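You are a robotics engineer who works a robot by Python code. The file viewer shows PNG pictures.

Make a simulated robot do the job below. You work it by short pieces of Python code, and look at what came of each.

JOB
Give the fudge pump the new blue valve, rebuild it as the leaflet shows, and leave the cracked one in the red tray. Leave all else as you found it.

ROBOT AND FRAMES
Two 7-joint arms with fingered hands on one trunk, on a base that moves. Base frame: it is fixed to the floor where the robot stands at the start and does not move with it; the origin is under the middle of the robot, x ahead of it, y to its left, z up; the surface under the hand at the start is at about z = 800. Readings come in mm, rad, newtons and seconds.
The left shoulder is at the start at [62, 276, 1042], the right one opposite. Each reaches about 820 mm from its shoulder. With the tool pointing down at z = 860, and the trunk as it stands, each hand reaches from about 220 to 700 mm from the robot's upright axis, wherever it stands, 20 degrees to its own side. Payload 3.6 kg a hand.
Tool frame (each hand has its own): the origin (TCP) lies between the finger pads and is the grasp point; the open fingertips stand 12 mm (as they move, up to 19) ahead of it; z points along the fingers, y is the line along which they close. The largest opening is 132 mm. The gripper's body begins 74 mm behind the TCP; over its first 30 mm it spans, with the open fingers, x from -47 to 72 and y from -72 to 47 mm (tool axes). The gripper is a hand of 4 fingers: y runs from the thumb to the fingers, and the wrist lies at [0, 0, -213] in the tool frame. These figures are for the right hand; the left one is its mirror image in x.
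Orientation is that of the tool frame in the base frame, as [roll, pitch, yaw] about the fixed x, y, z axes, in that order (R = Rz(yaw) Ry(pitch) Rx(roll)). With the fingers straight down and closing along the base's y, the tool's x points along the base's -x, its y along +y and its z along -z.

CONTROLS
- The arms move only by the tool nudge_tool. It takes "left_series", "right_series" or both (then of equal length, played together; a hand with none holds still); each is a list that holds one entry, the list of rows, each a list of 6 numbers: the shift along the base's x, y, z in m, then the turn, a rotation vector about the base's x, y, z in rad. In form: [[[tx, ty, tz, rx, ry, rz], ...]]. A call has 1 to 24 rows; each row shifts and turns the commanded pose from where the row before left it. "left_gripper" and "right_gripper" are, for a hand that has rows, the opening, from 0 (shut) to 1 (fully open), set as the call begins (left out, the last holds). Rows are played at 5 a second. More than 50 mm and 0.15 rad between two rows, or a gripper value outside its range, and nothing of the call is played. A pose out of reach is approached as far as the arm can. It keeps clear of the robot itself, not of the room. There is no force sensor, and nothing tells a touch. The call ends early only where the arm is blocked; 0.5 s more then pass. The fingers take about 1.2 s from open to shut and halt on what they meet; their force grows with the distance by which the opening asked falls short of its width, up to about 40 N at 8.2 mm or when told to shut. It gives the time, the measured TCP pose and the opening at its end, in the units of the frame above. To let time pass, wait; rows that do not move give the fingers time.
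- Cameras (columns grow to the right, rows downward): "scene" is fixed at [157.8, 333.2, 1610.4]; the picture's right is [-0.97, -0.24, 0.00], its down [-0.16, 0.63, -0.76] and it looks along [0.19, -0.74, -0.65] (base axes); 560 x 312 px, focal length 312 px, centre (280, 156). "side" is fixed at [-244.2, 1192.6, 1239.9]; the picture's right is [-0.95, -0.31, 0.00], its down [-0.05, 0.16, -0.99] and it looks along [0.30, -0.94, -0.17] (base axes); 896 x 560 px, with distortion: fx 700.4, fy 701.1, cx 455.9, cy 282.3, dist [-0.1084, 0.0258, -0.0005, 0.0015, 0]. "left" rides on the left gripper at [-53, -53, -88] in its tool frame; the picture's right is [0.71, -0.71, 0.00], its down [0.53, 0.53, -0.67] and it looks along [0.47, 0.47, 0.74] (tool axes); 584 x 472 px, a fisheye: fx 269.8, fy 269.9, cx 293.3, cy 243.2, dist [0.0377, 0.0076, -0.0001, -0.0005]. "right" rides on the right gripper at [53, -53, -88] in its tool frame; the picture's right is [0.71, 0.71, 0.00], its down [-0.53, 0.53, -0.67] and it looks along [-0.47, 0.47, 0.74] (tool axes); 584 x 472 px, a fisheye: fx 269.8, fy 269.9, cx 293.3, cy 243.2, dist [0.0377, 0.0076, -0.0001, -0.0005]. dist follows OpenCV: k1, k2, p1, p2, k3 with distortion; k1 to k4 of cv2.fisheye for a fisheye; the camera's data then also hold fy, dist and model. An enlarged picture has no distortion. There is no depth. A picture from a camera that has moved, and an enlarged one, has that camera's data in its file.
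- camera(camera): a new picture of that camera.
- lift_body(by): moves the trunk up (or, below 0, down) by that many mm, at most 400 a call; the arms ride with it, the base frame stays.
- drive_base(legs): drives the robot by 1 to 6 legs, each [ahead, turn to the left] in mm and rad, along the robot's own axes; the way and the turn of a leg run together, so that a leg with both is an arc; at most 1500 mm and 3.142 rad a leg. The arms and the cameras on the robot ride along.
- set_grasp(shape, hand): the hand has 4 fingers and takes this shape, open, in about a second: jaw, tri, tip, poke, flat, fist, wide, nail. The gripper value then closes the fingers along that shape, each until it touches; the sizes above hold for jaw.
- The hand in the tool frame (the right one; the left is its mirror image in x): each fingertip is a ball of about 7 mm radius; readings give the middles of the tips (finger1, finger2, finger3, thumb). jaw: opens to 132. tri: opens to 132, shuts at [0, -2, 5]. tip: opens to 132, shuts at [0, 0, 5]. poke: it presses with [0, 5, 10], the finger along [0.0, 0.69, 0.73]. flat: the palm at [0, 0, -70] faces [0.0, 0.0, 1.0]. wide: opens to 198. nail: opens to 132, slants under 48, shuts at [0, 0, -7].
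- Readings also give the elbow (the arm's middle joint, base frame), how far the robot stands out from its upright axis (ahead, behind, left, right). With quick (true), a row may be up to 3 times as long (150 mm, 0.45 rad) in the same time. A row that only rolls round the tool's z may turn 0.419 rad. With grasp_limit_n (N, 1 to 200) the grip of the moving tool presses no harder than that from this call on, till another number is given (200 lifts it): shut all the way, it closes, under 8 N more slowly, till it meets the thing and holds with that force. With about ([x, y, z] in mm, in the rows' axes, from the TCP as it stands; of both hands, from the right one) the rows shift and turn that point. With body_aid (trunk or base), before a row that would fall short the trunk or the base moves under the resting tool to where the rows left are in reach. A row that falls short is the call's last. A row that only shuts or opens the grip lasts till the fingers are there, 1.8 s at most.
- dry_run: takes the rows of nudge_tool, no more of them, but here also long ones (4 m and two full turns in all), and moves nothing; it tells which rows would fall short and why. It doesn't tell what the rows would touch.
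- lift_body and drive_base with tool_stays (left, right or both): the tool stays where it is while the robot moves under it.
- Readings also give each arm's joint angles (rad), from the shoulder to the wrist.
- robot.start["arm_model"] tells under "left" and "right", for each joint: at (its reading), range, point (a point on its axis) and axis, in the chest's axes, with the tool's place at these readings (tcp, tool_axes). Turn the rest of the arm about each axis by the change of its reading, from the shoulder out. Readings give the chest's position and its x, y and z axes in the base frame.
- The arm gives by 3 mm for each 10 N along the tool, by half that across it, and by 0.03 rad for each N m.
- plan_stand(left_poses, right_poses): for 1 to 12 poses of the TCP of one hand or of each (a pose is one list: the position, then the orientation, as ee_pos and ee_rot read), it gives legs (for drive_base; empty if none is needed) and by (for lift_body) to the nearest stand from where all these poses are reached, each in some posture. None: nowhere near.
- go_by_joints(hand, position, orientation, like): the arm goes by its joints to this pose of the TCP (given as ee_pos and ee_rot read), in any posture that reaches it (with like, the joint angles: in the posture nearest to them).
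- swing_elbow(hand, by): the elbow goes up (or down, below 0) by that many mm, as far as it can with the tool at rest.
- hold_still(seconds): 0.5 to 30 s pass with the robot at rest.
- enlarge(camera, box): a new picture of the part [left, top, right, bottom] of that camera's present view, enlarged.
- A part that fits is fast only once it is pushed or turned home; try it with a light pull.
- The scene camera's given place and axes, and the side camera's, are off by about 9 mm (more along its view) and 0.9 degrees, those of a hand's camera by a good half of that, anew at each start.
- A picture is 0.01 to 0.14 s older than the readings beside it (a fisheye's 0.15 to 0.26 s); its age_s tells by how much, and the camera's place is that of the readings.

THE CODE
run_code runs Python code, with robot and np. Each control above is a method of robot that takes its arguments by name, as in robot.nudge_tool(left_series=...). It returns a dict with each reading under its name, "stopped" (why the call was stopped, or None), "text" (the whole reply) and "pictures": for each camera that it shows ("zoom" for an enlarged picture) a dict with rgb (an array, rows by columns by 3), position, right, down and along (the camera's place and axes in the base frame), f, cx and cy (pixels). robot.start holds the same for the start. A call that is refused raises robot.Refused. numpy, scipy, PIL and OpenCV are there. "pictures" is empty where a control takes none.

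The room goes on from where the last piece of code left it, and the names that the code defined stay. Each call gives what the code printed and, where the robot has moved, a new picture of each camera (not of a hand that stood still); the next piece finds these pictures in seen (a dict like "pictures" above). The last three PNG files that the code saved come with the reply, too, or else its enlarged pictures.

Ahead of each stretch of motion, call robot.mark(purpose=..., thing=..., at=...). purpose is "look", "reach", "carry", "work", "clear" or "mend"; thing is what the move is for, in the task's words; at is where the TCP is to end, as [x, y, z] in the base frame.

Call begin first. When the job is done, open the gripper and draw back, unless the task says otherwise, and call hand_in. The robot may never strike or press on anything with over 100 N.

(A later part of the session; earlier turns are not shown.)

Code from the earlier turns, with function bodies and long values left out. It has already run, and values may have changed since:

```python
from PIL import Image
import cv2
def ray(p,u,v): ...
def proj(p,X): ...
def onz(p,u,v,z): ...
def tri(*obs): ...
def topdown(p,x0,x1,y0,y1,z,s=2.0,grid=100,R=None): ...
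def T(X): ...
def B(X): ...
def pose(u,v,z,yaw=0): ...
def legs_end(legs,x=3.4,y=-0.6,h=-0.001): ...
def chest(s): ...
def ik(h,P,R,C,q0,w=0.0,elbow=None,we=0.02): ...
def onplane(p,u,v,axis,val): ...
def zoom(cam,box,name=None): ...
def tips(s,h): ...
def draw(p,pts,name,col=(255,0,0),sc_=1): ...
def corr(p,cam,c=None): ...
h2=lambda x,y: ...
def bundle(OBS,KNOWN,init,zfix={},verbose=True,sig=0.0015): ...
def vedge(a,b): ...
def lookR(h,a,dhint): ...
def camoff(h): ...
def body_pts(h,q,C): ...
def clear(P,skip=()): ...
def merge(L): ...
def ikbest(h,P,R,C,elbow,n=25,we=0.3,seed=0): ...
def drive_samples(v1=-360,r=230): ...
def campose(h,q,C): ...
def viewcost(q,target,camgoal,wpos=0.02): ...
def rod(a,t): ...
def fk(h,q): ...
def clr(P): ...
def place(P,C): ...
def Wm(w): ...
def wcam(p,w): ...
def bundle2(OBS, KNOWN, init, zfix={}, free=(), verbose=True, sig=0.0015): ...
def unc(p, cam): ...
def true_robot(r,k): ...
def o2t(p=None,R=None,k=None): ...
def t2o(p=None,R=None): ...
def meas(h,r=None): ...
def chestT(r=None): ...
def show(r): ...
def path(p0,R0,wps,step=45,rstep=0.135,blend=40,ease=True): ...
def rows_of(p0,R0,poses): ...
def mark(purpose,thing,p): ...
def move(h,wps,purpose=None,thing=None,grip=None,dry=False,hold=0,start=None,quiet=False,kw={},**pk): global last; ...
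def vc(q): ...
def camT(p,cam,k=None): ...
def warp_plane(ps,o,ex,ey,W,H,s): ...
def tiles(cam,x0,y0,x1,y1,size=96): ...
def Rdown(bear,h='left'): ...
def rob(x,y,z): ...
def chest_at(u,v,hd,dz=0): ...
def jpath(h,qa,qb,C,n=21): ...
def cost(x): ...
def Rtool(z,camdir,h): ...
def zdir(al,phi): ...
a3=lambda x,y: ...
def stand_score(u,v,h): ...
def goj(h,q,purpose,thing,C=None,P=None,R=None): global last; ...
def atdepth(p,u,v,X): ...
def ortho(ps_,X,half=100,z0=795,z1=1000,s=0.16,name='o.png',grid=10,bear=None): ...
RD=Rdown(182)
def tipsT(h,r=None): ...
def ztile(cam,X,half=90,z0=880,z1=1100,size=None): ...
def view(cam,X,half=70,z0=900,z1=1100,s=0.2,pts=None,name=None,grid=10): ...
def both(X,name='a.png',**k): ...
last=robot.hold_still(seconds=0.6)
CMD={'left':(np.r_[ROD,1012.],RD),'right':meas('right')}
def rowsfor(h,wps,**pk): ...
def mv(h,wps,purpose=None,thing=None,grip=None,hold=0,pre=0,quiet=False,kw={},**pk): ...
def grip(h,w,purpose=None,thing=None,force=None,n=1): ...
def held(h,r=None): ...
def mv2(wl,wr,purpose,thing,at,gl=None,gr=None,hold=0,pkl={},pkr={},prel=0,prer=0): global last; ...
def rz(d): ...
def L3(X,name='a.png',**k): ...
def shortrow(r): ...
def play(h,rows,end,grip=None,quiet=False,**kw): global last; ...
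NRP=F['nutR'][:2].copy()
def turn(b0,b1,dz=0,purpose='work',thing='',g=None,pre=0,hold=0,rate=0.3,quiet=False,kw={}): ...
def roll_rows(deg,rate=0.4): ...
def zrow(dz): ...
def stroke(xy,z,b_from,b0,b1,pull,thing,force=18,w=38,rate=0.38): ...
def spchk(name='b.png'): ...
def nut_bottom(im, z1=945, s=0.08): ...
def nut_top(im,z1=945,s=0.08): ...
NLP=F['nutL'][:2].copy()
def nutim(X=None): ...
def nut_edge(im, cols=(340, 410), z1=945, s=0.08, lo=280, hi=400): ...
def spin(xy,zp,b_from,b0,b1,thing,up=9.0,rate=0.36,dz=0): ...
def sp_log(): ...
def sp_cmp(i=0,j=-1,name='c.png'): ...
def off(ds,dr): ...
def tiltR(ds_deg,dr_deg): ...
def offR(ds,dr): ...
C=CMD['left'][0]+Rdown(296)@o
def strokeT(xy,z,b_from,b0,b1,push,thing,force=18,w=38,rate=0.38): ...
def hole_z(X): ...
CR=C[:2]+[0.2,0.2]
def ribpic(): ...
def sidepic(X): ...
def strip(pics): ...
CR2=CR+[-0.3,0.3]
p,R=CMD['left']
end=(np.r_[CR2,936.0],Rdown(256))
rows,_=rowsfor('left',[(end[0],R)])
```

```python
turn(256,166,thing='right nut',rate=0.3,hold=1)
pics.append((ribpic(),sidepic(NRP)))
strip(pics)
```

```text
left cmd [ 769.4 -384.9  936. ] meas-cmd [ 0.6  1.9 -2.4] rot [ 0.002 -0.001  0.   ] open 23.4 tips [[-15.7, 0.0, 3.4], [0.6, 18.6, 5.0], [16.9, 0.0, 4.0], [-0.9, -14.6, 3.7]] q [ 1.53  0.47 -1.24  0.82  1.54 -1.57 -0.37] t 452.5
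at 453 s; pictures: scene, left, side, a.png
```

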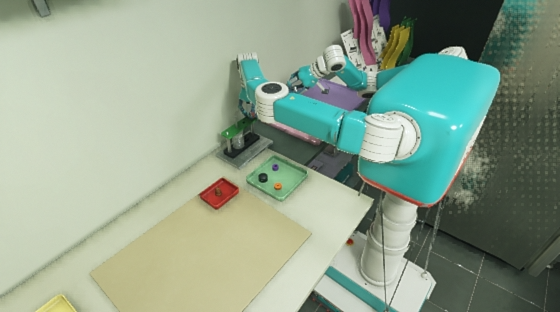

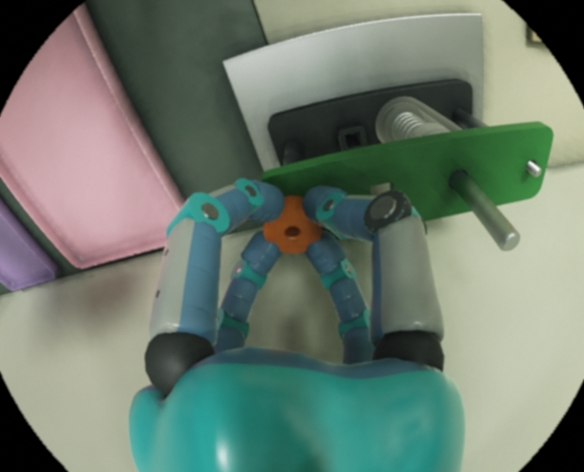

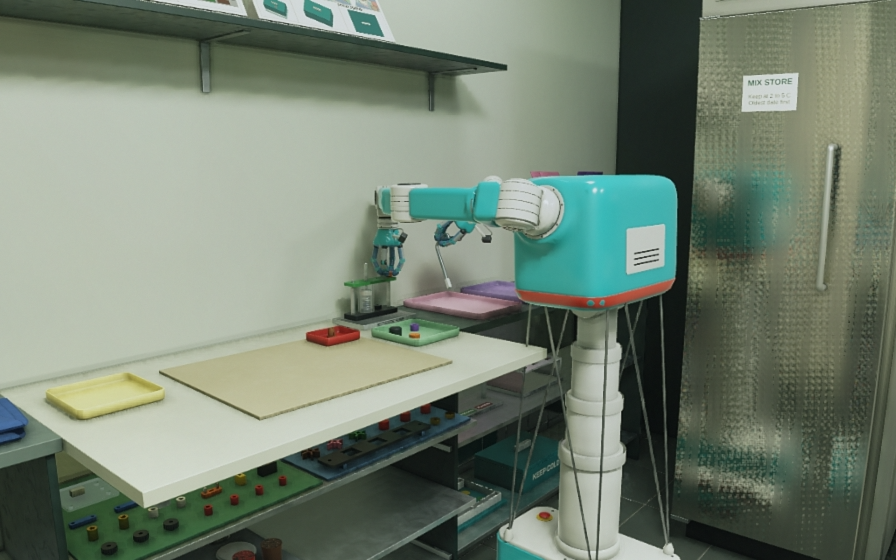

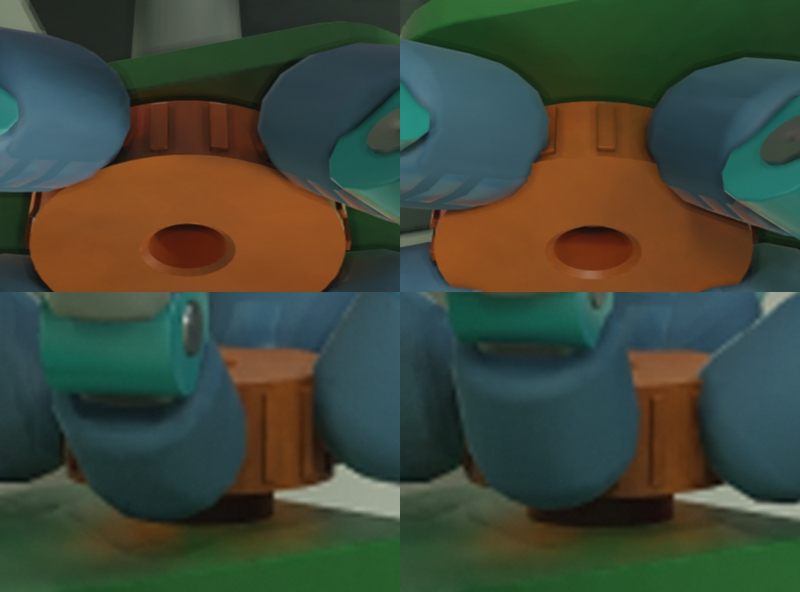

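```python
turn(166,136,thing='right nut',rate=0.2,hold=1)
pics.append((ribpic(),sidepic(NRP)))
strip(pics)
L3(NRP[:2],z0=905,z1=950,s=0.08,half=26,name='b.png')
```

```text
left cmd [ 769.4 -384.9  936. ] meas-cmd [ 0.9  1.8 -2.2] rot [0.002 0.001 0.004] open 23.3 tips [[-15.7, 0.0, 3.4], [0.0, 17.2, 4.1], [16.9, 0.0, 4.0], [-0.9, -14.6, 3.7]] q [ 1.53  0.46 -1.23  0.81  1.53 -1.58 -0.9 ] t 454.0
at 454 s; pictures: scene, left, side, a.png, b.png
```

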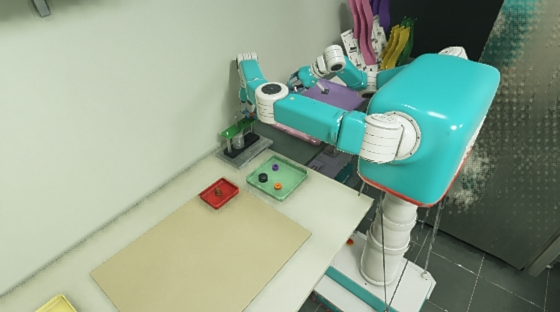

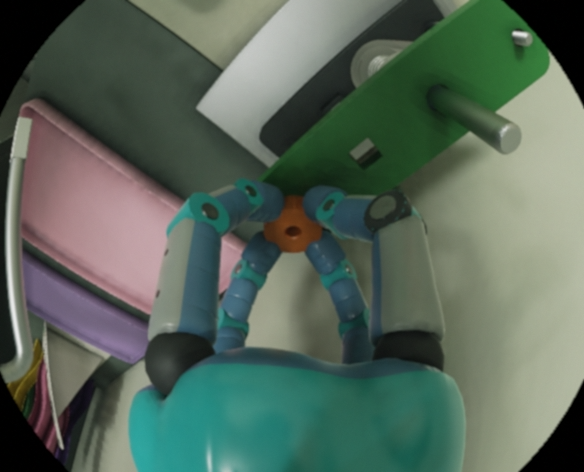

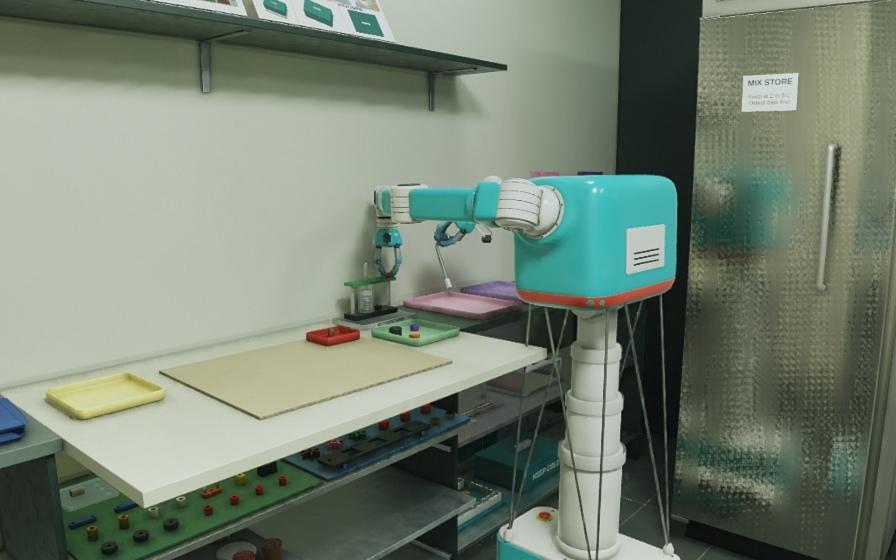

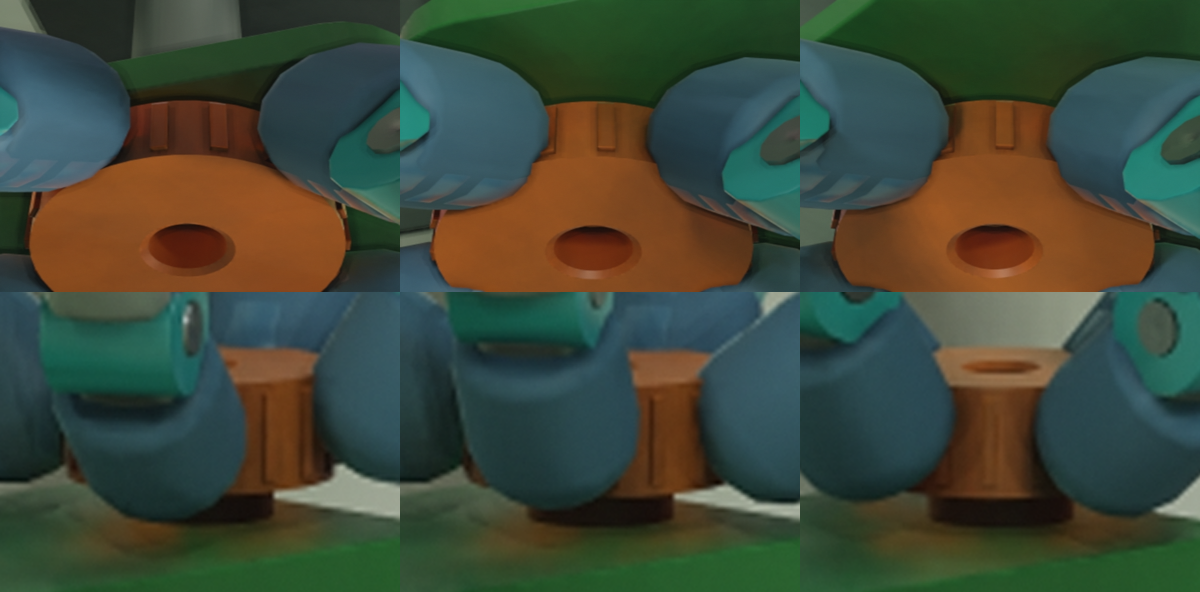

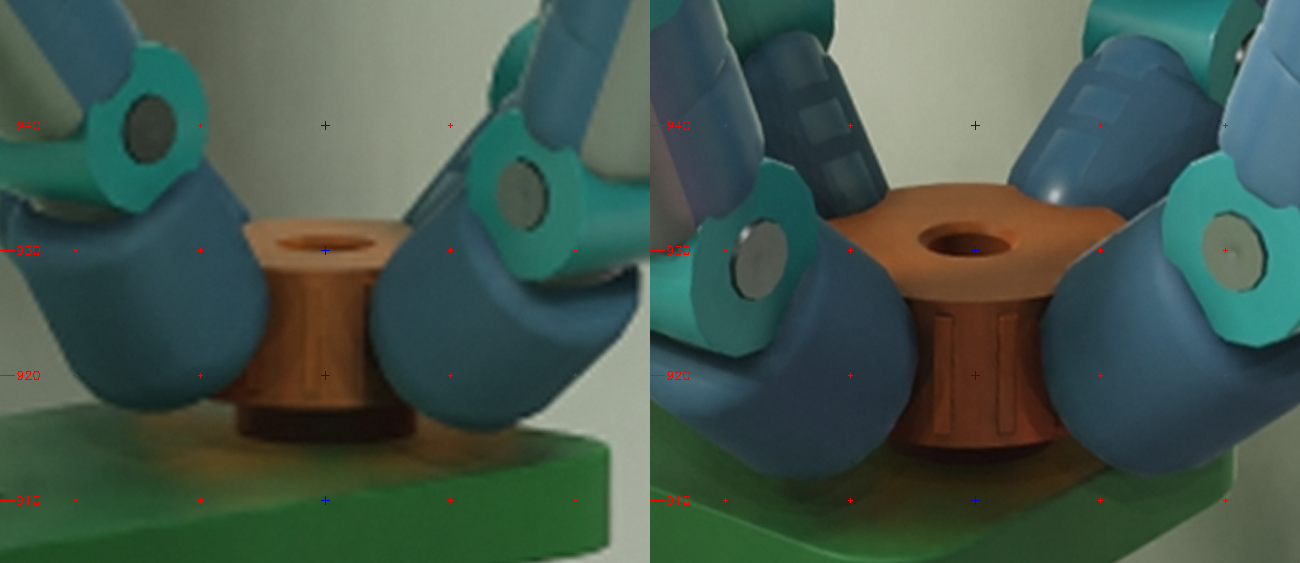

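```python
turn(136,124,thing='right nut',rate=0.15,hold=1)
pics.append((ribpic(),sidepic(NRP)))
strip(pics[1:])
```

```text
left cmd [ 769.4 -384.9  936. ] meas-cmd [ 1.1  1.9 -2.2] rot [0.003 0.006 0.007] open 23.3 tips [[-15.7, 0.0, 3.4], [0.0, 17.2, 4.1], [16.9, 0.0, 4.0], [-0.9, -14.6, 3.7]] q [ 1.53  0.46 -1.22  0.8   1.52 -1.59 -1.11] t 455.3
at 455 s; pictures: scene, left, side, a.png
```

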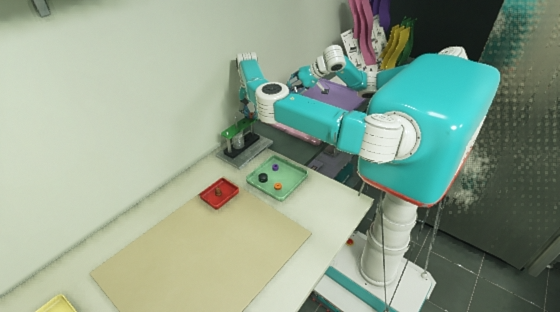

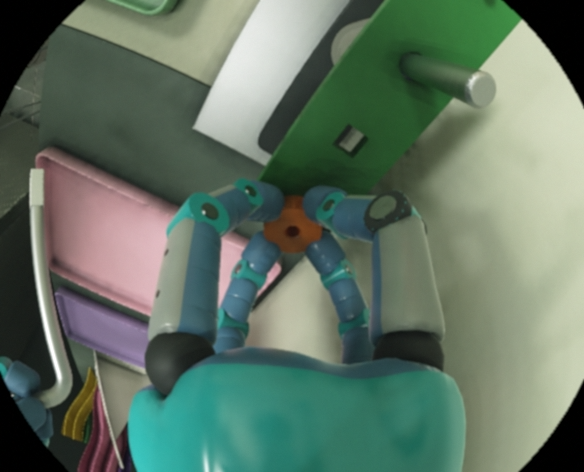

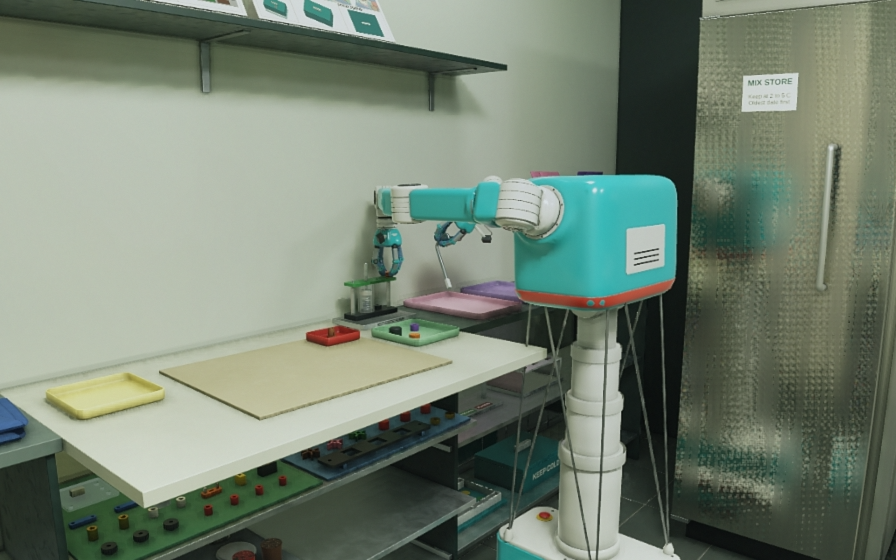

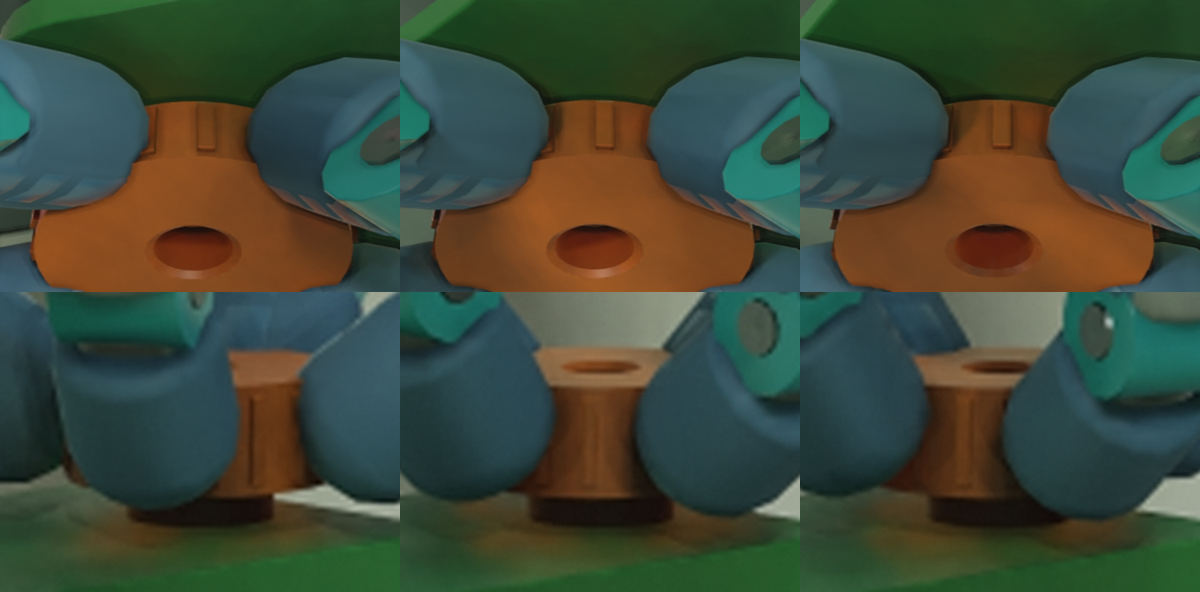

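```python
turn(124,94,thing='right nut',rate=0.18,hold=1)
pics.append((ribpic(),sidepic(NRP)))
strip(pics[2:])
```

```text
left cmd [ 769.4 -384.9  936. ] meas-cmd [ 1.8  1.6 -1. ] rot [0.001 0.002 0.014] open 23.3 tips [[-15.7, 0.0, 3.4], [0.0, 17.2, 4.1], [16.9, 0.0, 4.0], [0.5, -15.7, 4.0]] q [ 1.53  0.46 -1.24  0.8   1.53 -1.58 -1.63] t 456.8
at 457 s; pictures: scene, left, side, a.png
```

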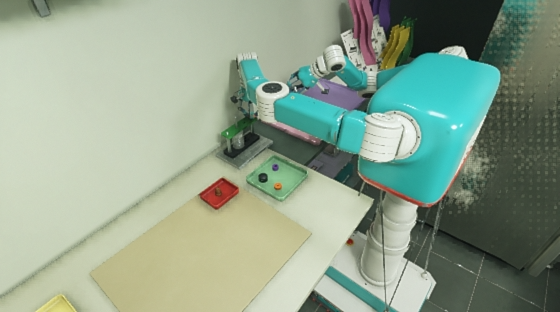

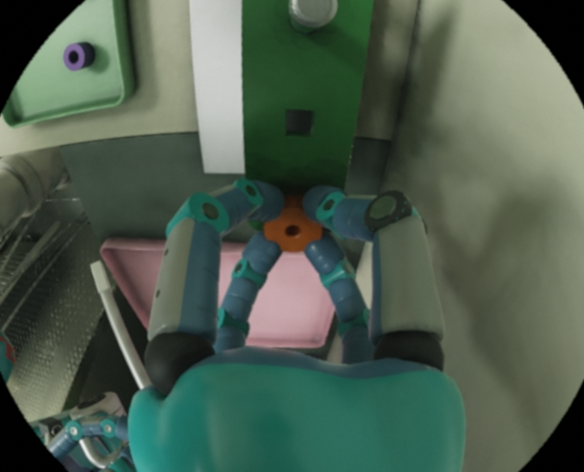

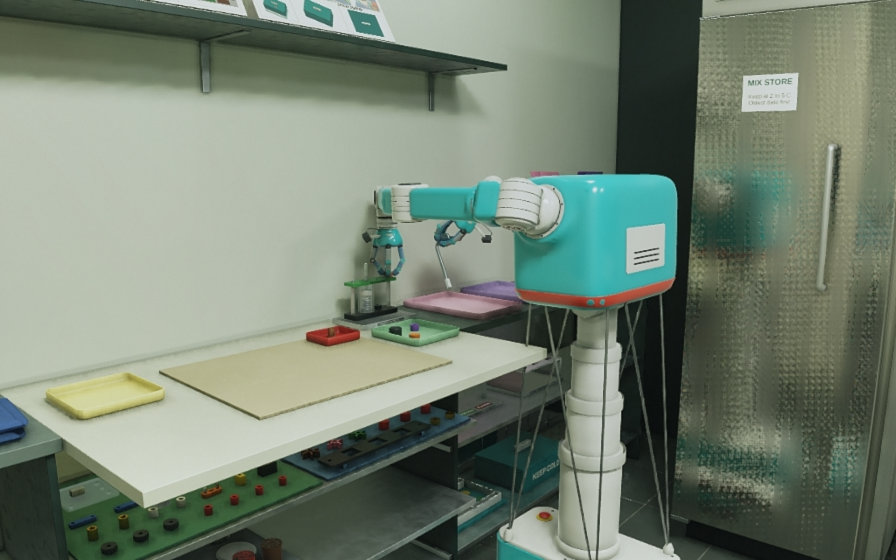

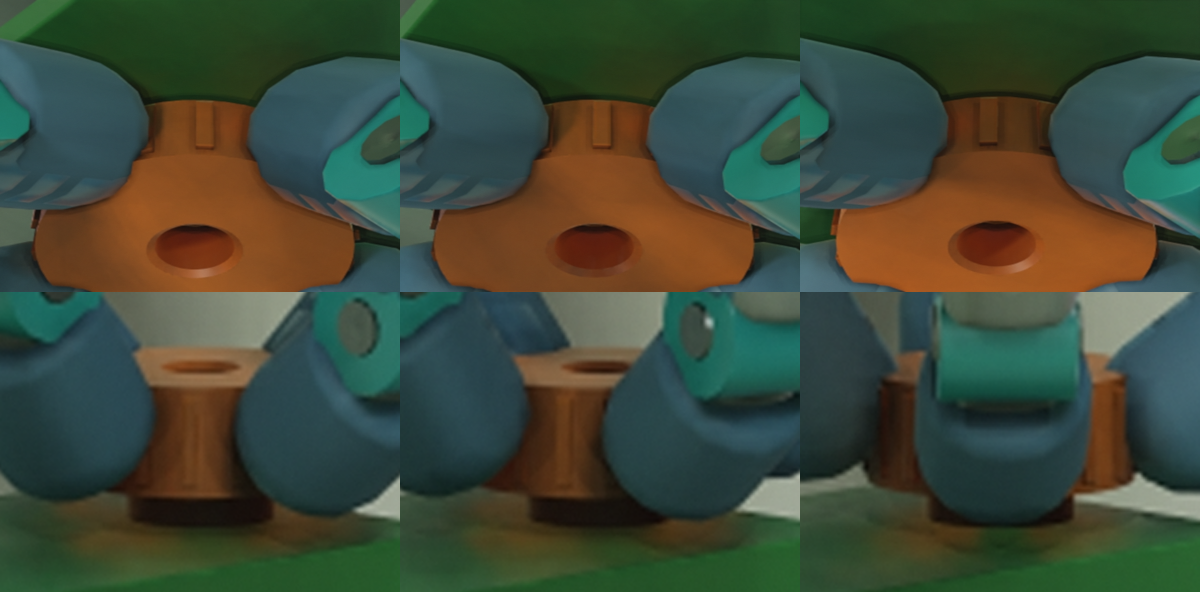

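```python
grip('left',40,'clear','right nut',n=1)
mv('left',[(np.r_[CR2,965],Rdown(94))],'clear','right nut',quiet=True)
print(hole_z(NRP)); L3(NRP[:2],z0=900,z1=945,s=0.08,half=26,name='b.png')
NG=np.array([507.5,-232.0])
mv('left',[(np.r_[CR2+[-15,3],995],Rdown(105)),(np.r_[680,-335,995],Rdown(140)),(np.r_[NG+[25,-10],900],RD),(np.r_[NG,870],RD),(np.r_[NG,842],RD)],'reach','left nut',hold=1)
view('side',NG,z0=795,z1=875,s=0.14,half=50,name='a.png')
p=zoom('left',[190,110,400,320]); Image.fromarray(p['rgb']).save('c.png')
```

```text
left cmd [ 769.4 -384.9  936. ] meas-cmd [ 1.4 -0.2  0.1] rot [0.002 0.002 0.007] open 40.4 tips [[-27.1, 0.2, 5.0], [-0.2, 26.0, 4.5], [27.4, -0.4, 5.0], [0.1, -26.6, 5.5]] q [ 1.53  0.46 -1.24  0.8   1.54 -1.58 -1.63] t 458.3
930.38
left cmd [ 507.5 -232.   842. ] meas-cmd [ 1.3  0.6 -0.9] rot [0.    0.    0.008] open 40.4 tips [[-27.1, 0.2, 5.0], [-0.2, 26.0, 4.5], [27.4, -0.4, 5.0], [0.1, -26.6, 5.5]] q [ 1.02  1.31 -1.25  2.24  1.34 -1.33  0.43] t 462.5
at 463 s; pictures: scene, left, side, b.png, a.png, c.png
```

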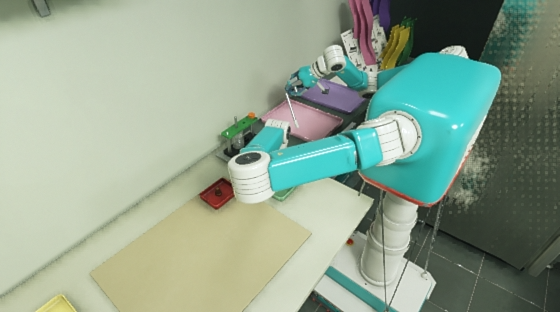

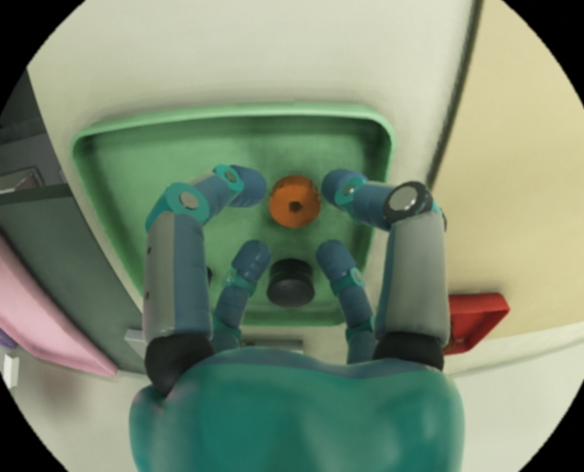

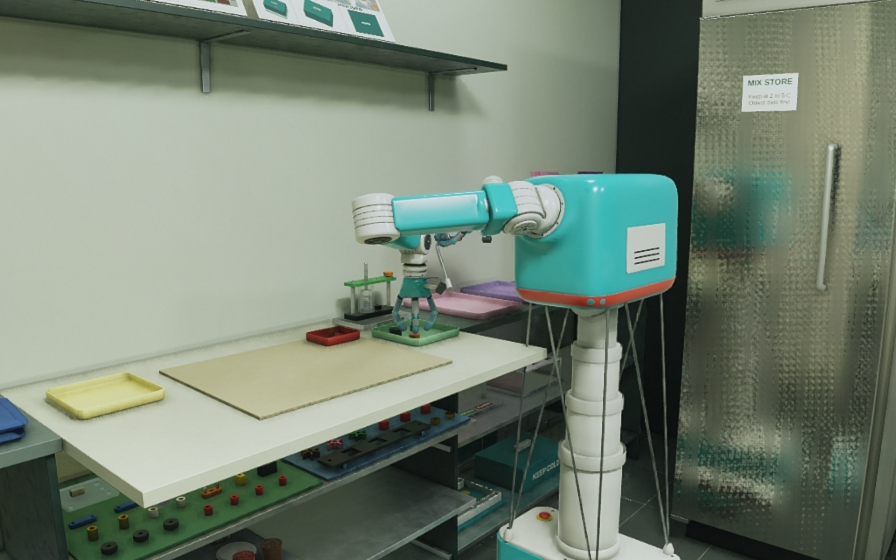

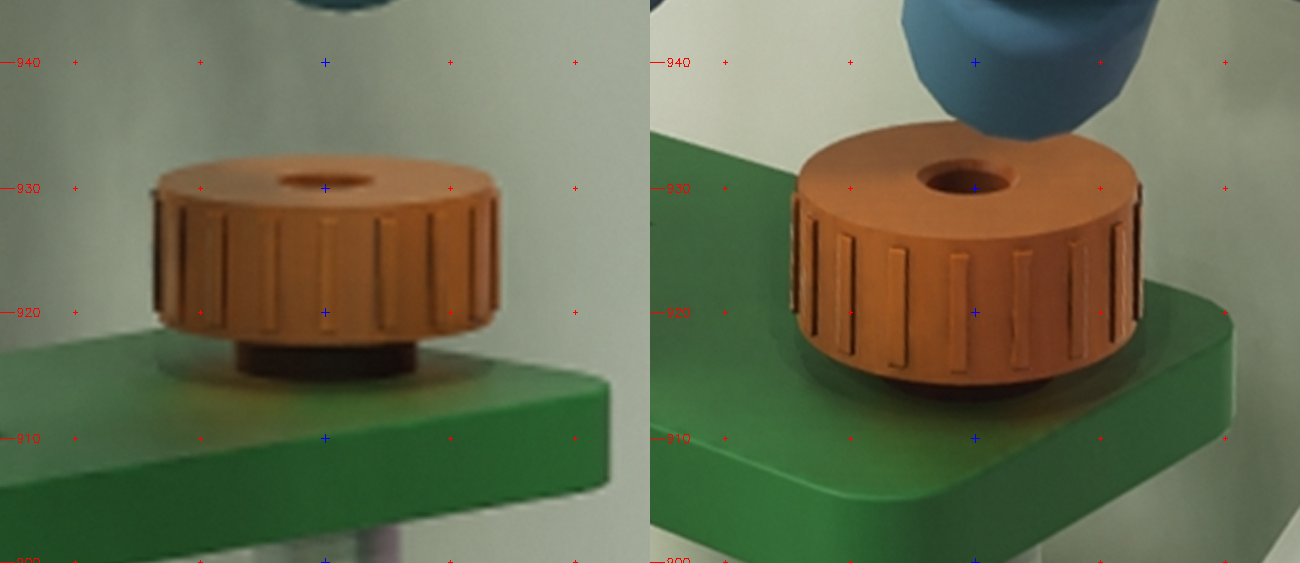

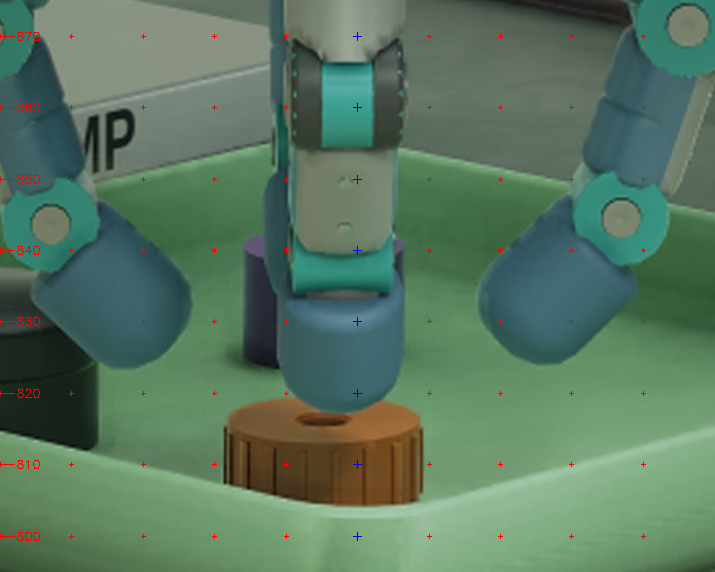

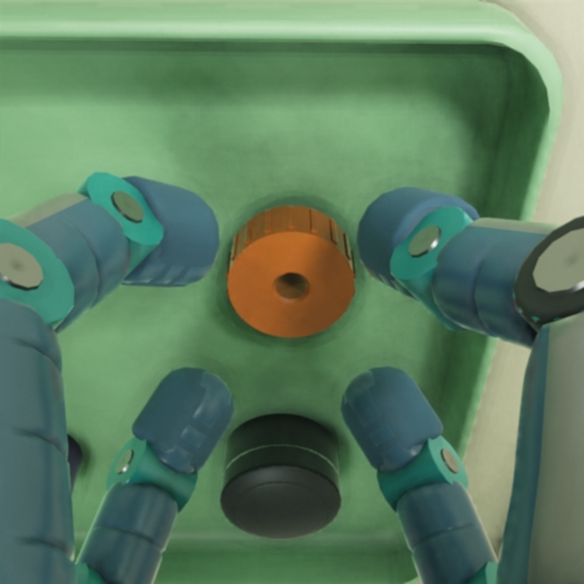

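```python
NG2=NG+[1.2,0.7]
mv('left',[(np.r_[NG2,822],RD)],'reach','left nut',hold=1)
grip('left',0,'reach','left nut',force=14,n=1)
NL2=np.array([764.2,-246.2])
wps=[(np.r_[NG2,860],RD),(np.r_[555,-232,915],Rdown(208)),(np.r_[705,-235,990],Rdown(285)),(np.r_[NL2,992],Rdown(294)),(np.r_[NL2,947.5],Rdown(294))]
mv('left',wps,'carry','left nut',hold=2)
L3(NLP[:2],z0=905,z1=960,s=0.08,half=26)
p=zoom('left',[190,110,400,320]); Image.fromarray(p['rgb']).save('c.png')
```

```text
left cmd [ 508.7 -231.3  822. ] meas-cmd [ 2.2 -1.1 -2.4] rot [0.    0.    0.006] open 40.4 tips [[-27.1, 0.2, 5.0], [-0.2, 26.0, 4.5], [27.4, -0.4, 5.0], [0.1, -26.6, 5.5]] q [ 0.99  1.28 -1.27  2.21  1.29 -1.31  0.43] t 463.4
left cmd [ 508.7 -231.3  822. ] meas-cmd [ 2.2 -1.  -2.1] rot [0.    0.    0.006] open 21.7 tips [[-17.5, -0.1, 3.5], [0.8, 16.9, 4.9], [17.2, -0.2, 4.1], [-0.1, -15.7, 4.7]] q [ 0.99  1.28 -1.27  2.21  1.29 -1.31  0.43] t 464.7
left cmd [ 764.2 -246.2  947.5] meas-cmd [-0.1  0.8  1.3] rot [-0.002 -0.004 -0.001] open 20.9 tips [[-16.0, -0.3, 4.0], [0.8, 16.9, 4.9], [16.0, 0.0, 5.4], [-0.1, -15.7, 4.7]] q [ 1.44  0.79 -1.19  1.02  1.55 -1.6   1.72] t 469.2
at 469 s; pictures: scene, left, side, a.png, c.png
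```

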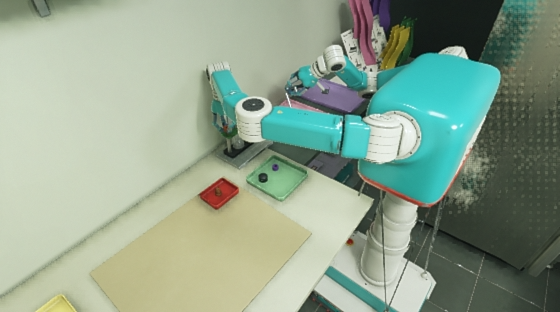

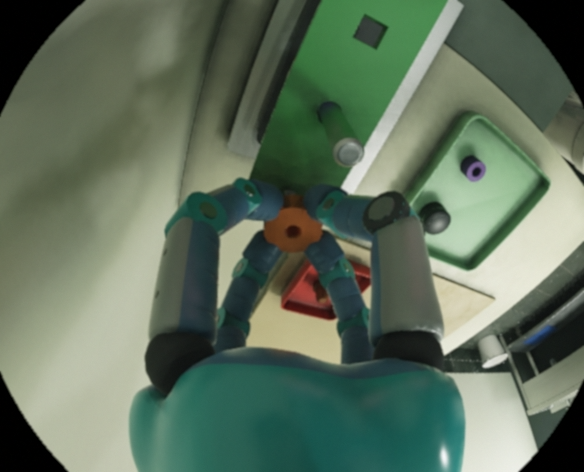

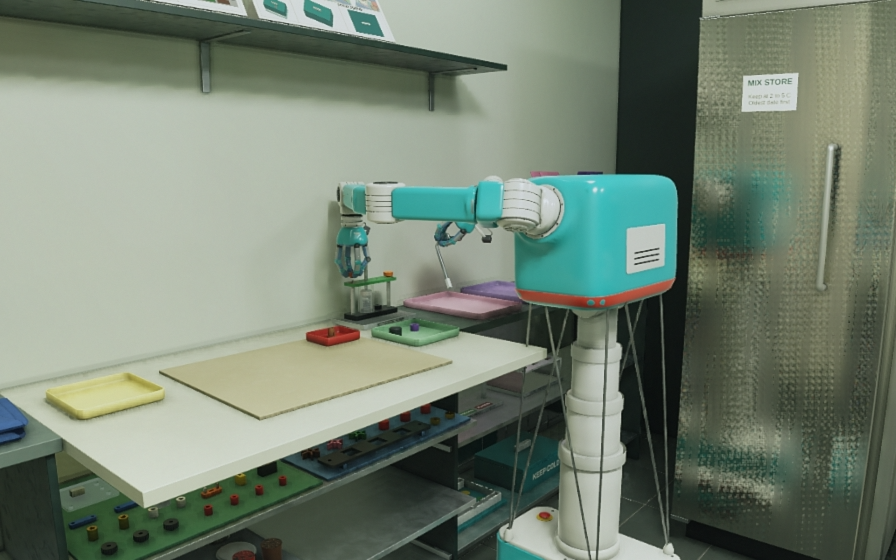

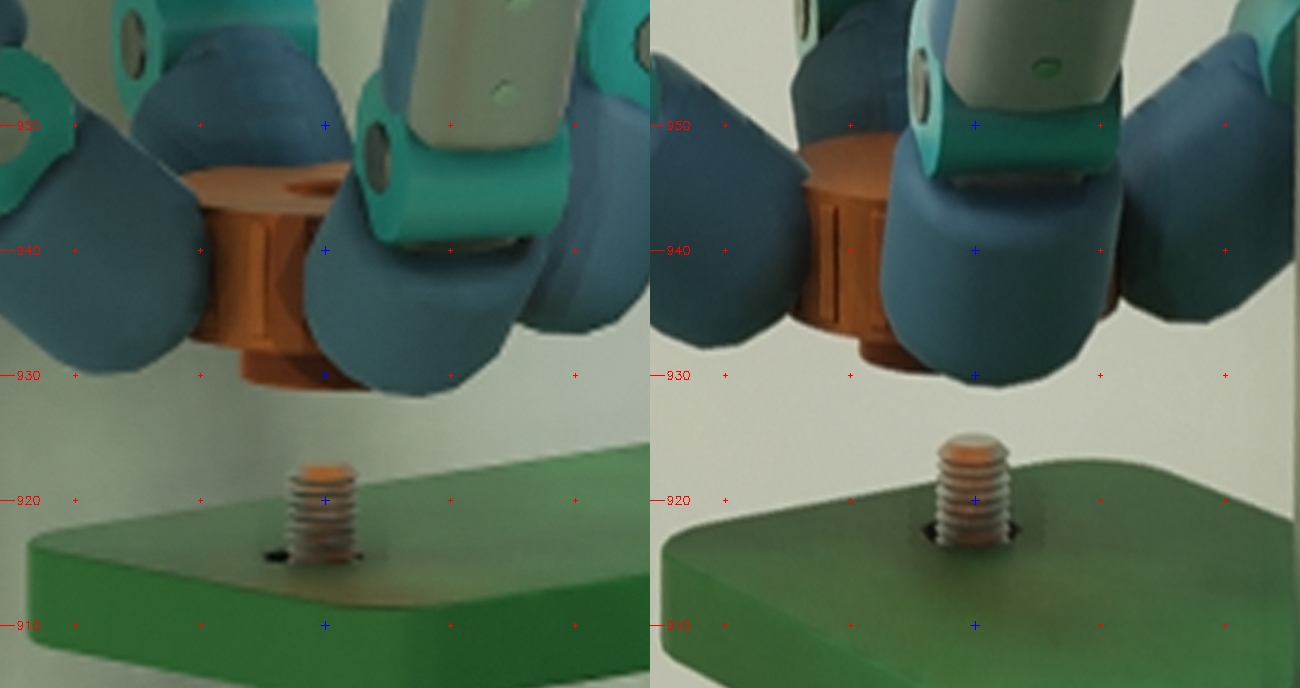

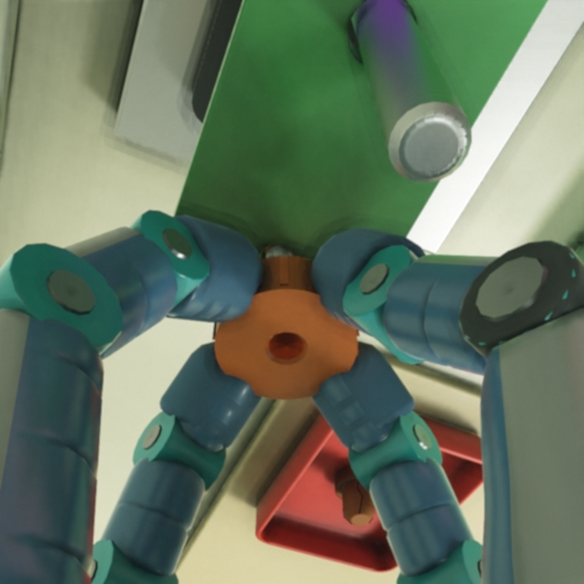

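```python
def offL(ds,dr): return np.linalg.solve(np.array([[-0.64,-0.77],[0.84,-0.54]]),[ds,dr])
NL2=NL2-offL(0.8,-1.75); print(NL2)
mv('left',[(np.r_[NL2,942.3],Rdown(294))],'carry','left nut',hold=2)
L3(NLP[:2],z0=905,z1=950,s=0.08,half=26)
```

```text
[ 765.993 -246.651]
left cmd [ 766.  -246.7  942.3] meas-cmd [-0.7 -0.2  1.1] rot [-0.002 -0.004 -0.001] open 20.9 tips [[-16.0, -0.3, 4.0], [0.8, 16.9, 4.9], [16.0, 0.0, 5.4], [-0.1, -15.7, 4.7]] q [ 1.44  0.78 -1.2   1.    1.55 -1.59  1.71] t 470.3
at 470 s; pictures: scene, left, side, a.png
```

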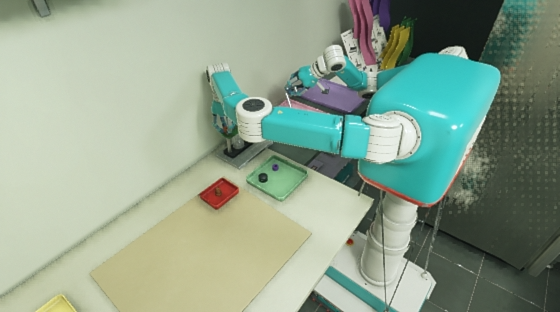

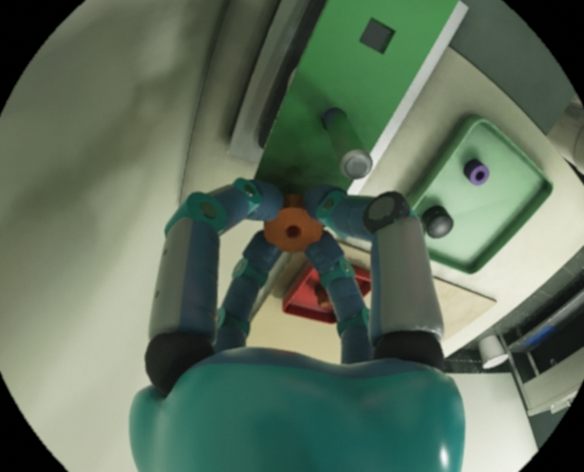

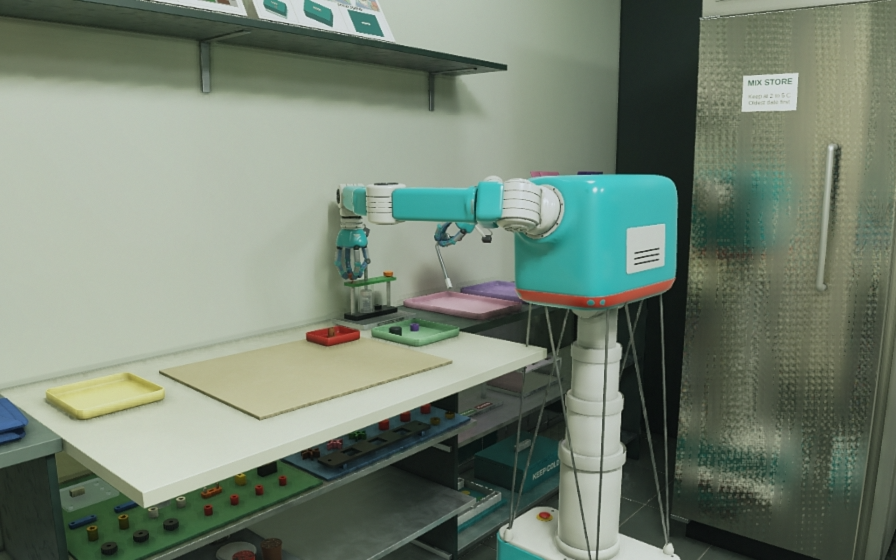

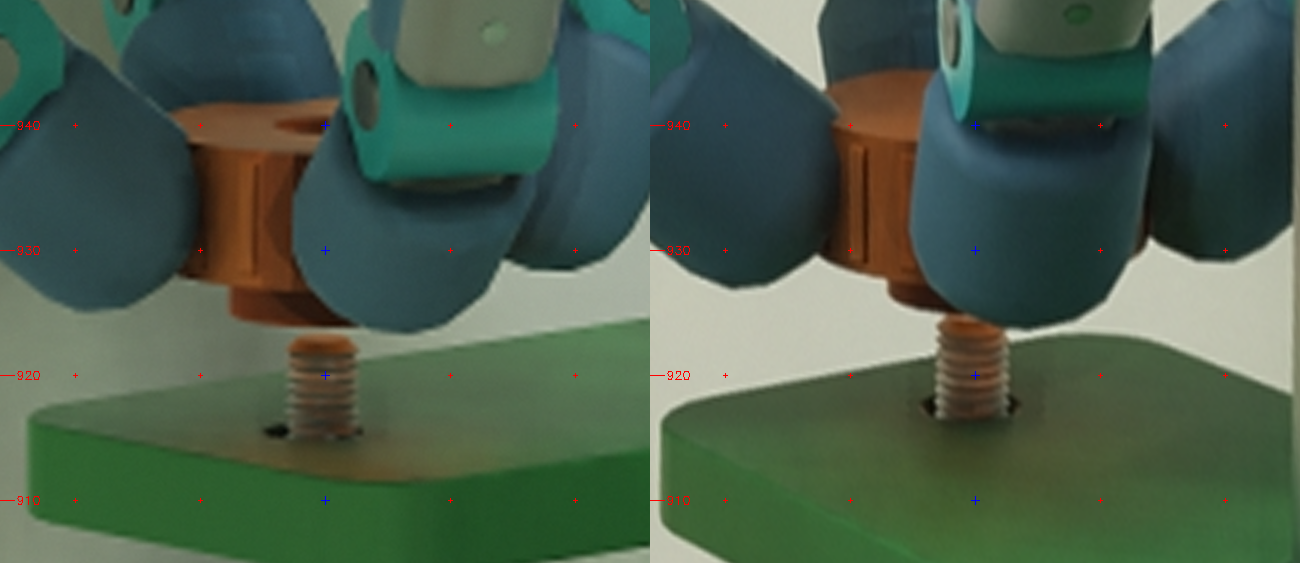

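```python
NL2=NL2-offL(0,0.4)
mv('left',[(np.r_[NL2,935.4],Rdown(294))],'carry','left nut',hold=1,step=3)
a=nutim(); print(nut_bottom(a))
turn(294,251,thing='left nut',rate=0.2,hold=1)
b=nutim(); print(nut_bottom(b))
Image.fromarray(np.hstack([a,b])).save('b.png')
L3(NLP[:2],z0=890,z1=1010,s=0.2,half=60)
```

```text
left cmd [ 765.7 -246.4  935.4] meas-cmd [0.5 0.3 2.9] rot [-0.002 -0.004 -0.001] open 20.9 tips [[-16.0, -0.3, 4.0], [0.8, 16.9, 4.9], [16.0, 0.0, 5.4], [-0.1, -15.7, 4.7]] q [ 1.42  0.78 -1.2   1.    1.54 -1.58  1.71] t 471.4
918.84
left cmd [ 765.7 -246.4  935.4] meas-cmd [0.5 0.4 2.6] rot [0.    0.004 0.009] open 20.9 tips [[-16.0, -0.3, 4.0], [0.8, 16.9, 4.9], [16.0, 0.0, 5.4], [-0.1, -15.7, 4.7]] q [ 1.44  0.77 -1.21  0.98  1.56 -1.58  0.96] t 473.1
None
at 473 s; pictures: scene, left, side, b.png, a.png
```

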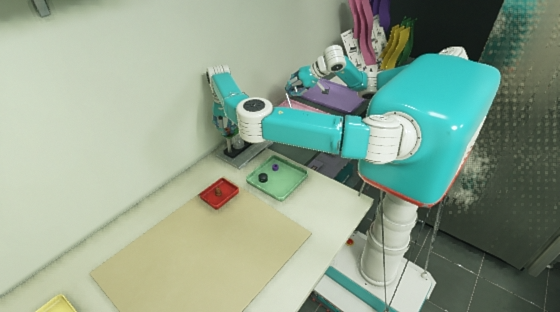

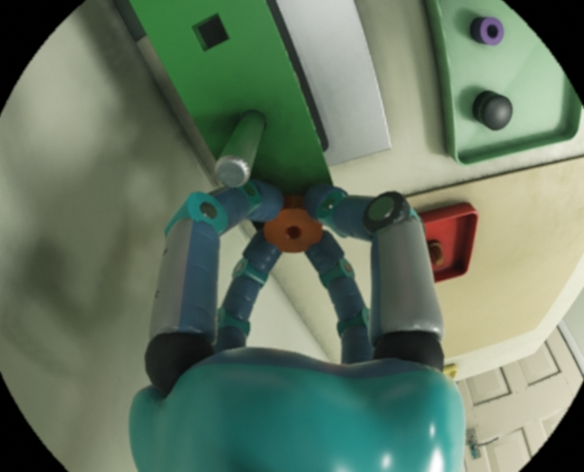

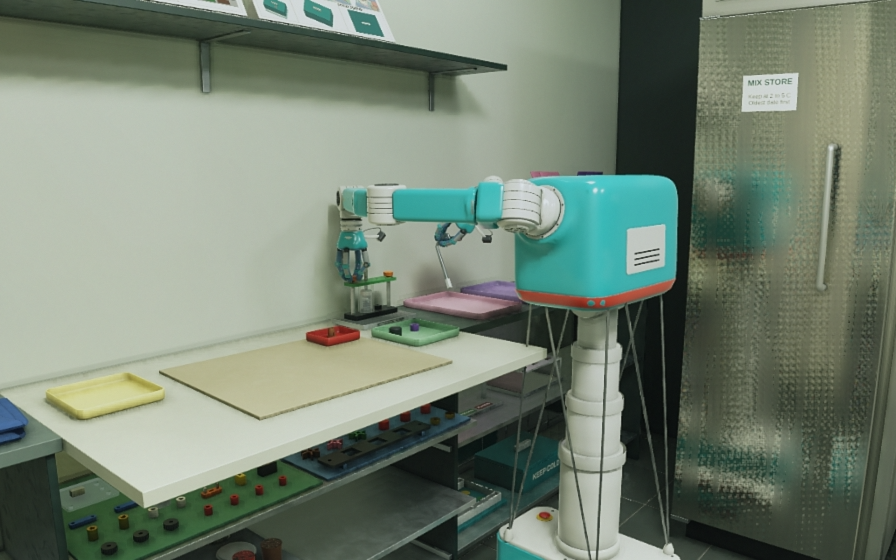

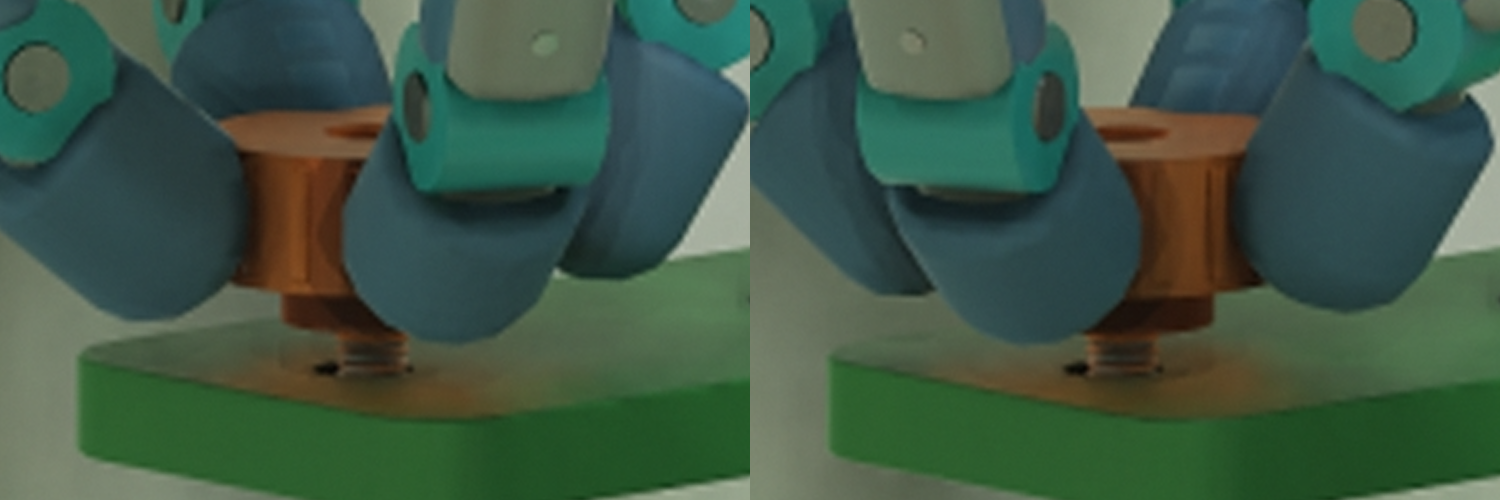

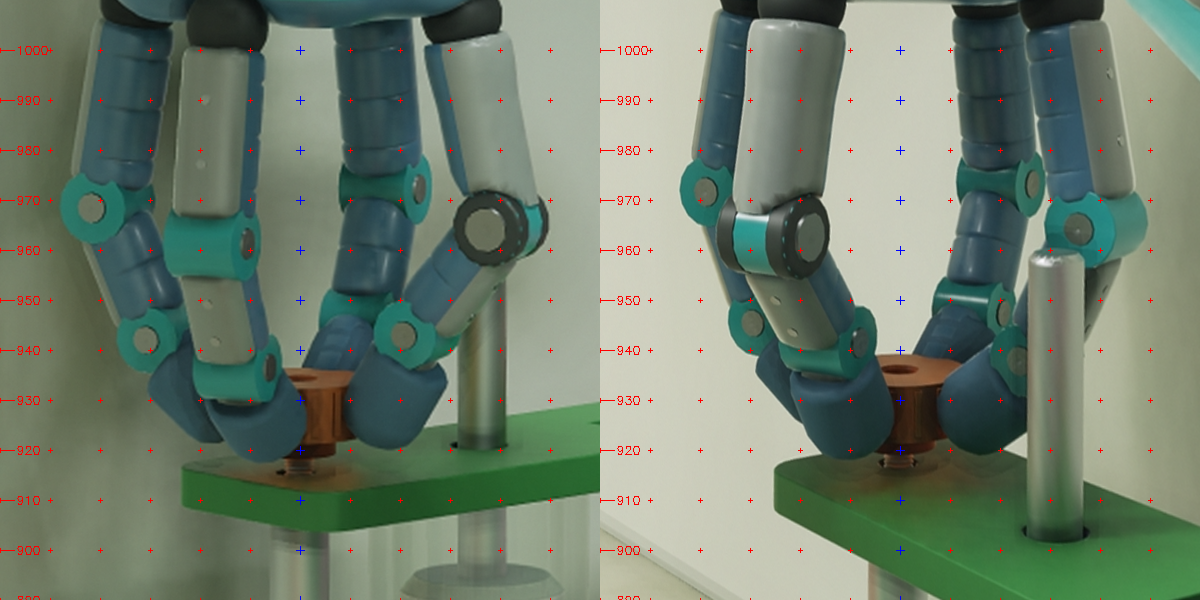

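```python
NLs2=NL2+[0,1.0]
mark('reach','left nut',np.r_[NLs2,944.3])
play('left',[[0.]*6]*2+zrow(11)+zrow(10.6),(np.r_[NL2,957],Rdown(251)),grip=34,quiet=True)
mv('left',[(np.r_[NLs2,955],Rdown(296))],grip=13,hold=5)
mv('left',[(np.r_[NLs2,944.3],Rdown(296))],'work','left nut',hold=1,step=6)
print(nut_edge(nutim(),lo=260))
L3(NLP[:2],z0=890,z1=1010,s=0.2,half=60)
```

```text
left cmd [ 765.7 -245.4  955. ] meas-cmd [ 1.4 -0.7 -1. ] rot [-0.004  0.002  0.002] open 12.2 tips [[-13.0, -0.3, 4.1], [0.4, 13.2, 4.8], [12.4, 0.7, 4.9], [0.7, -13.0, 5.2]] q [ 1.45  0.78 -1.2   0.98  1.56 -1.61  1.74] t 477.9
left cmd [ 765.7 -245.4  944.3] meas-cmd [0.1 0.8 4.9] rot [ 0.    -0.001  0.003] open 12.6 tips [[-12.4, 0.3, 5.9], [-0.1, 12.1, 5.4], [12.4, 0.7, 4.9], [0.7, -13.0, 5.2]] q [ 1.44  0.78 -1.19  0.98  1.55 -1.6   1.74] t 479.0
921.08
at 479 s; pictures: scene, left, side, a.png
```

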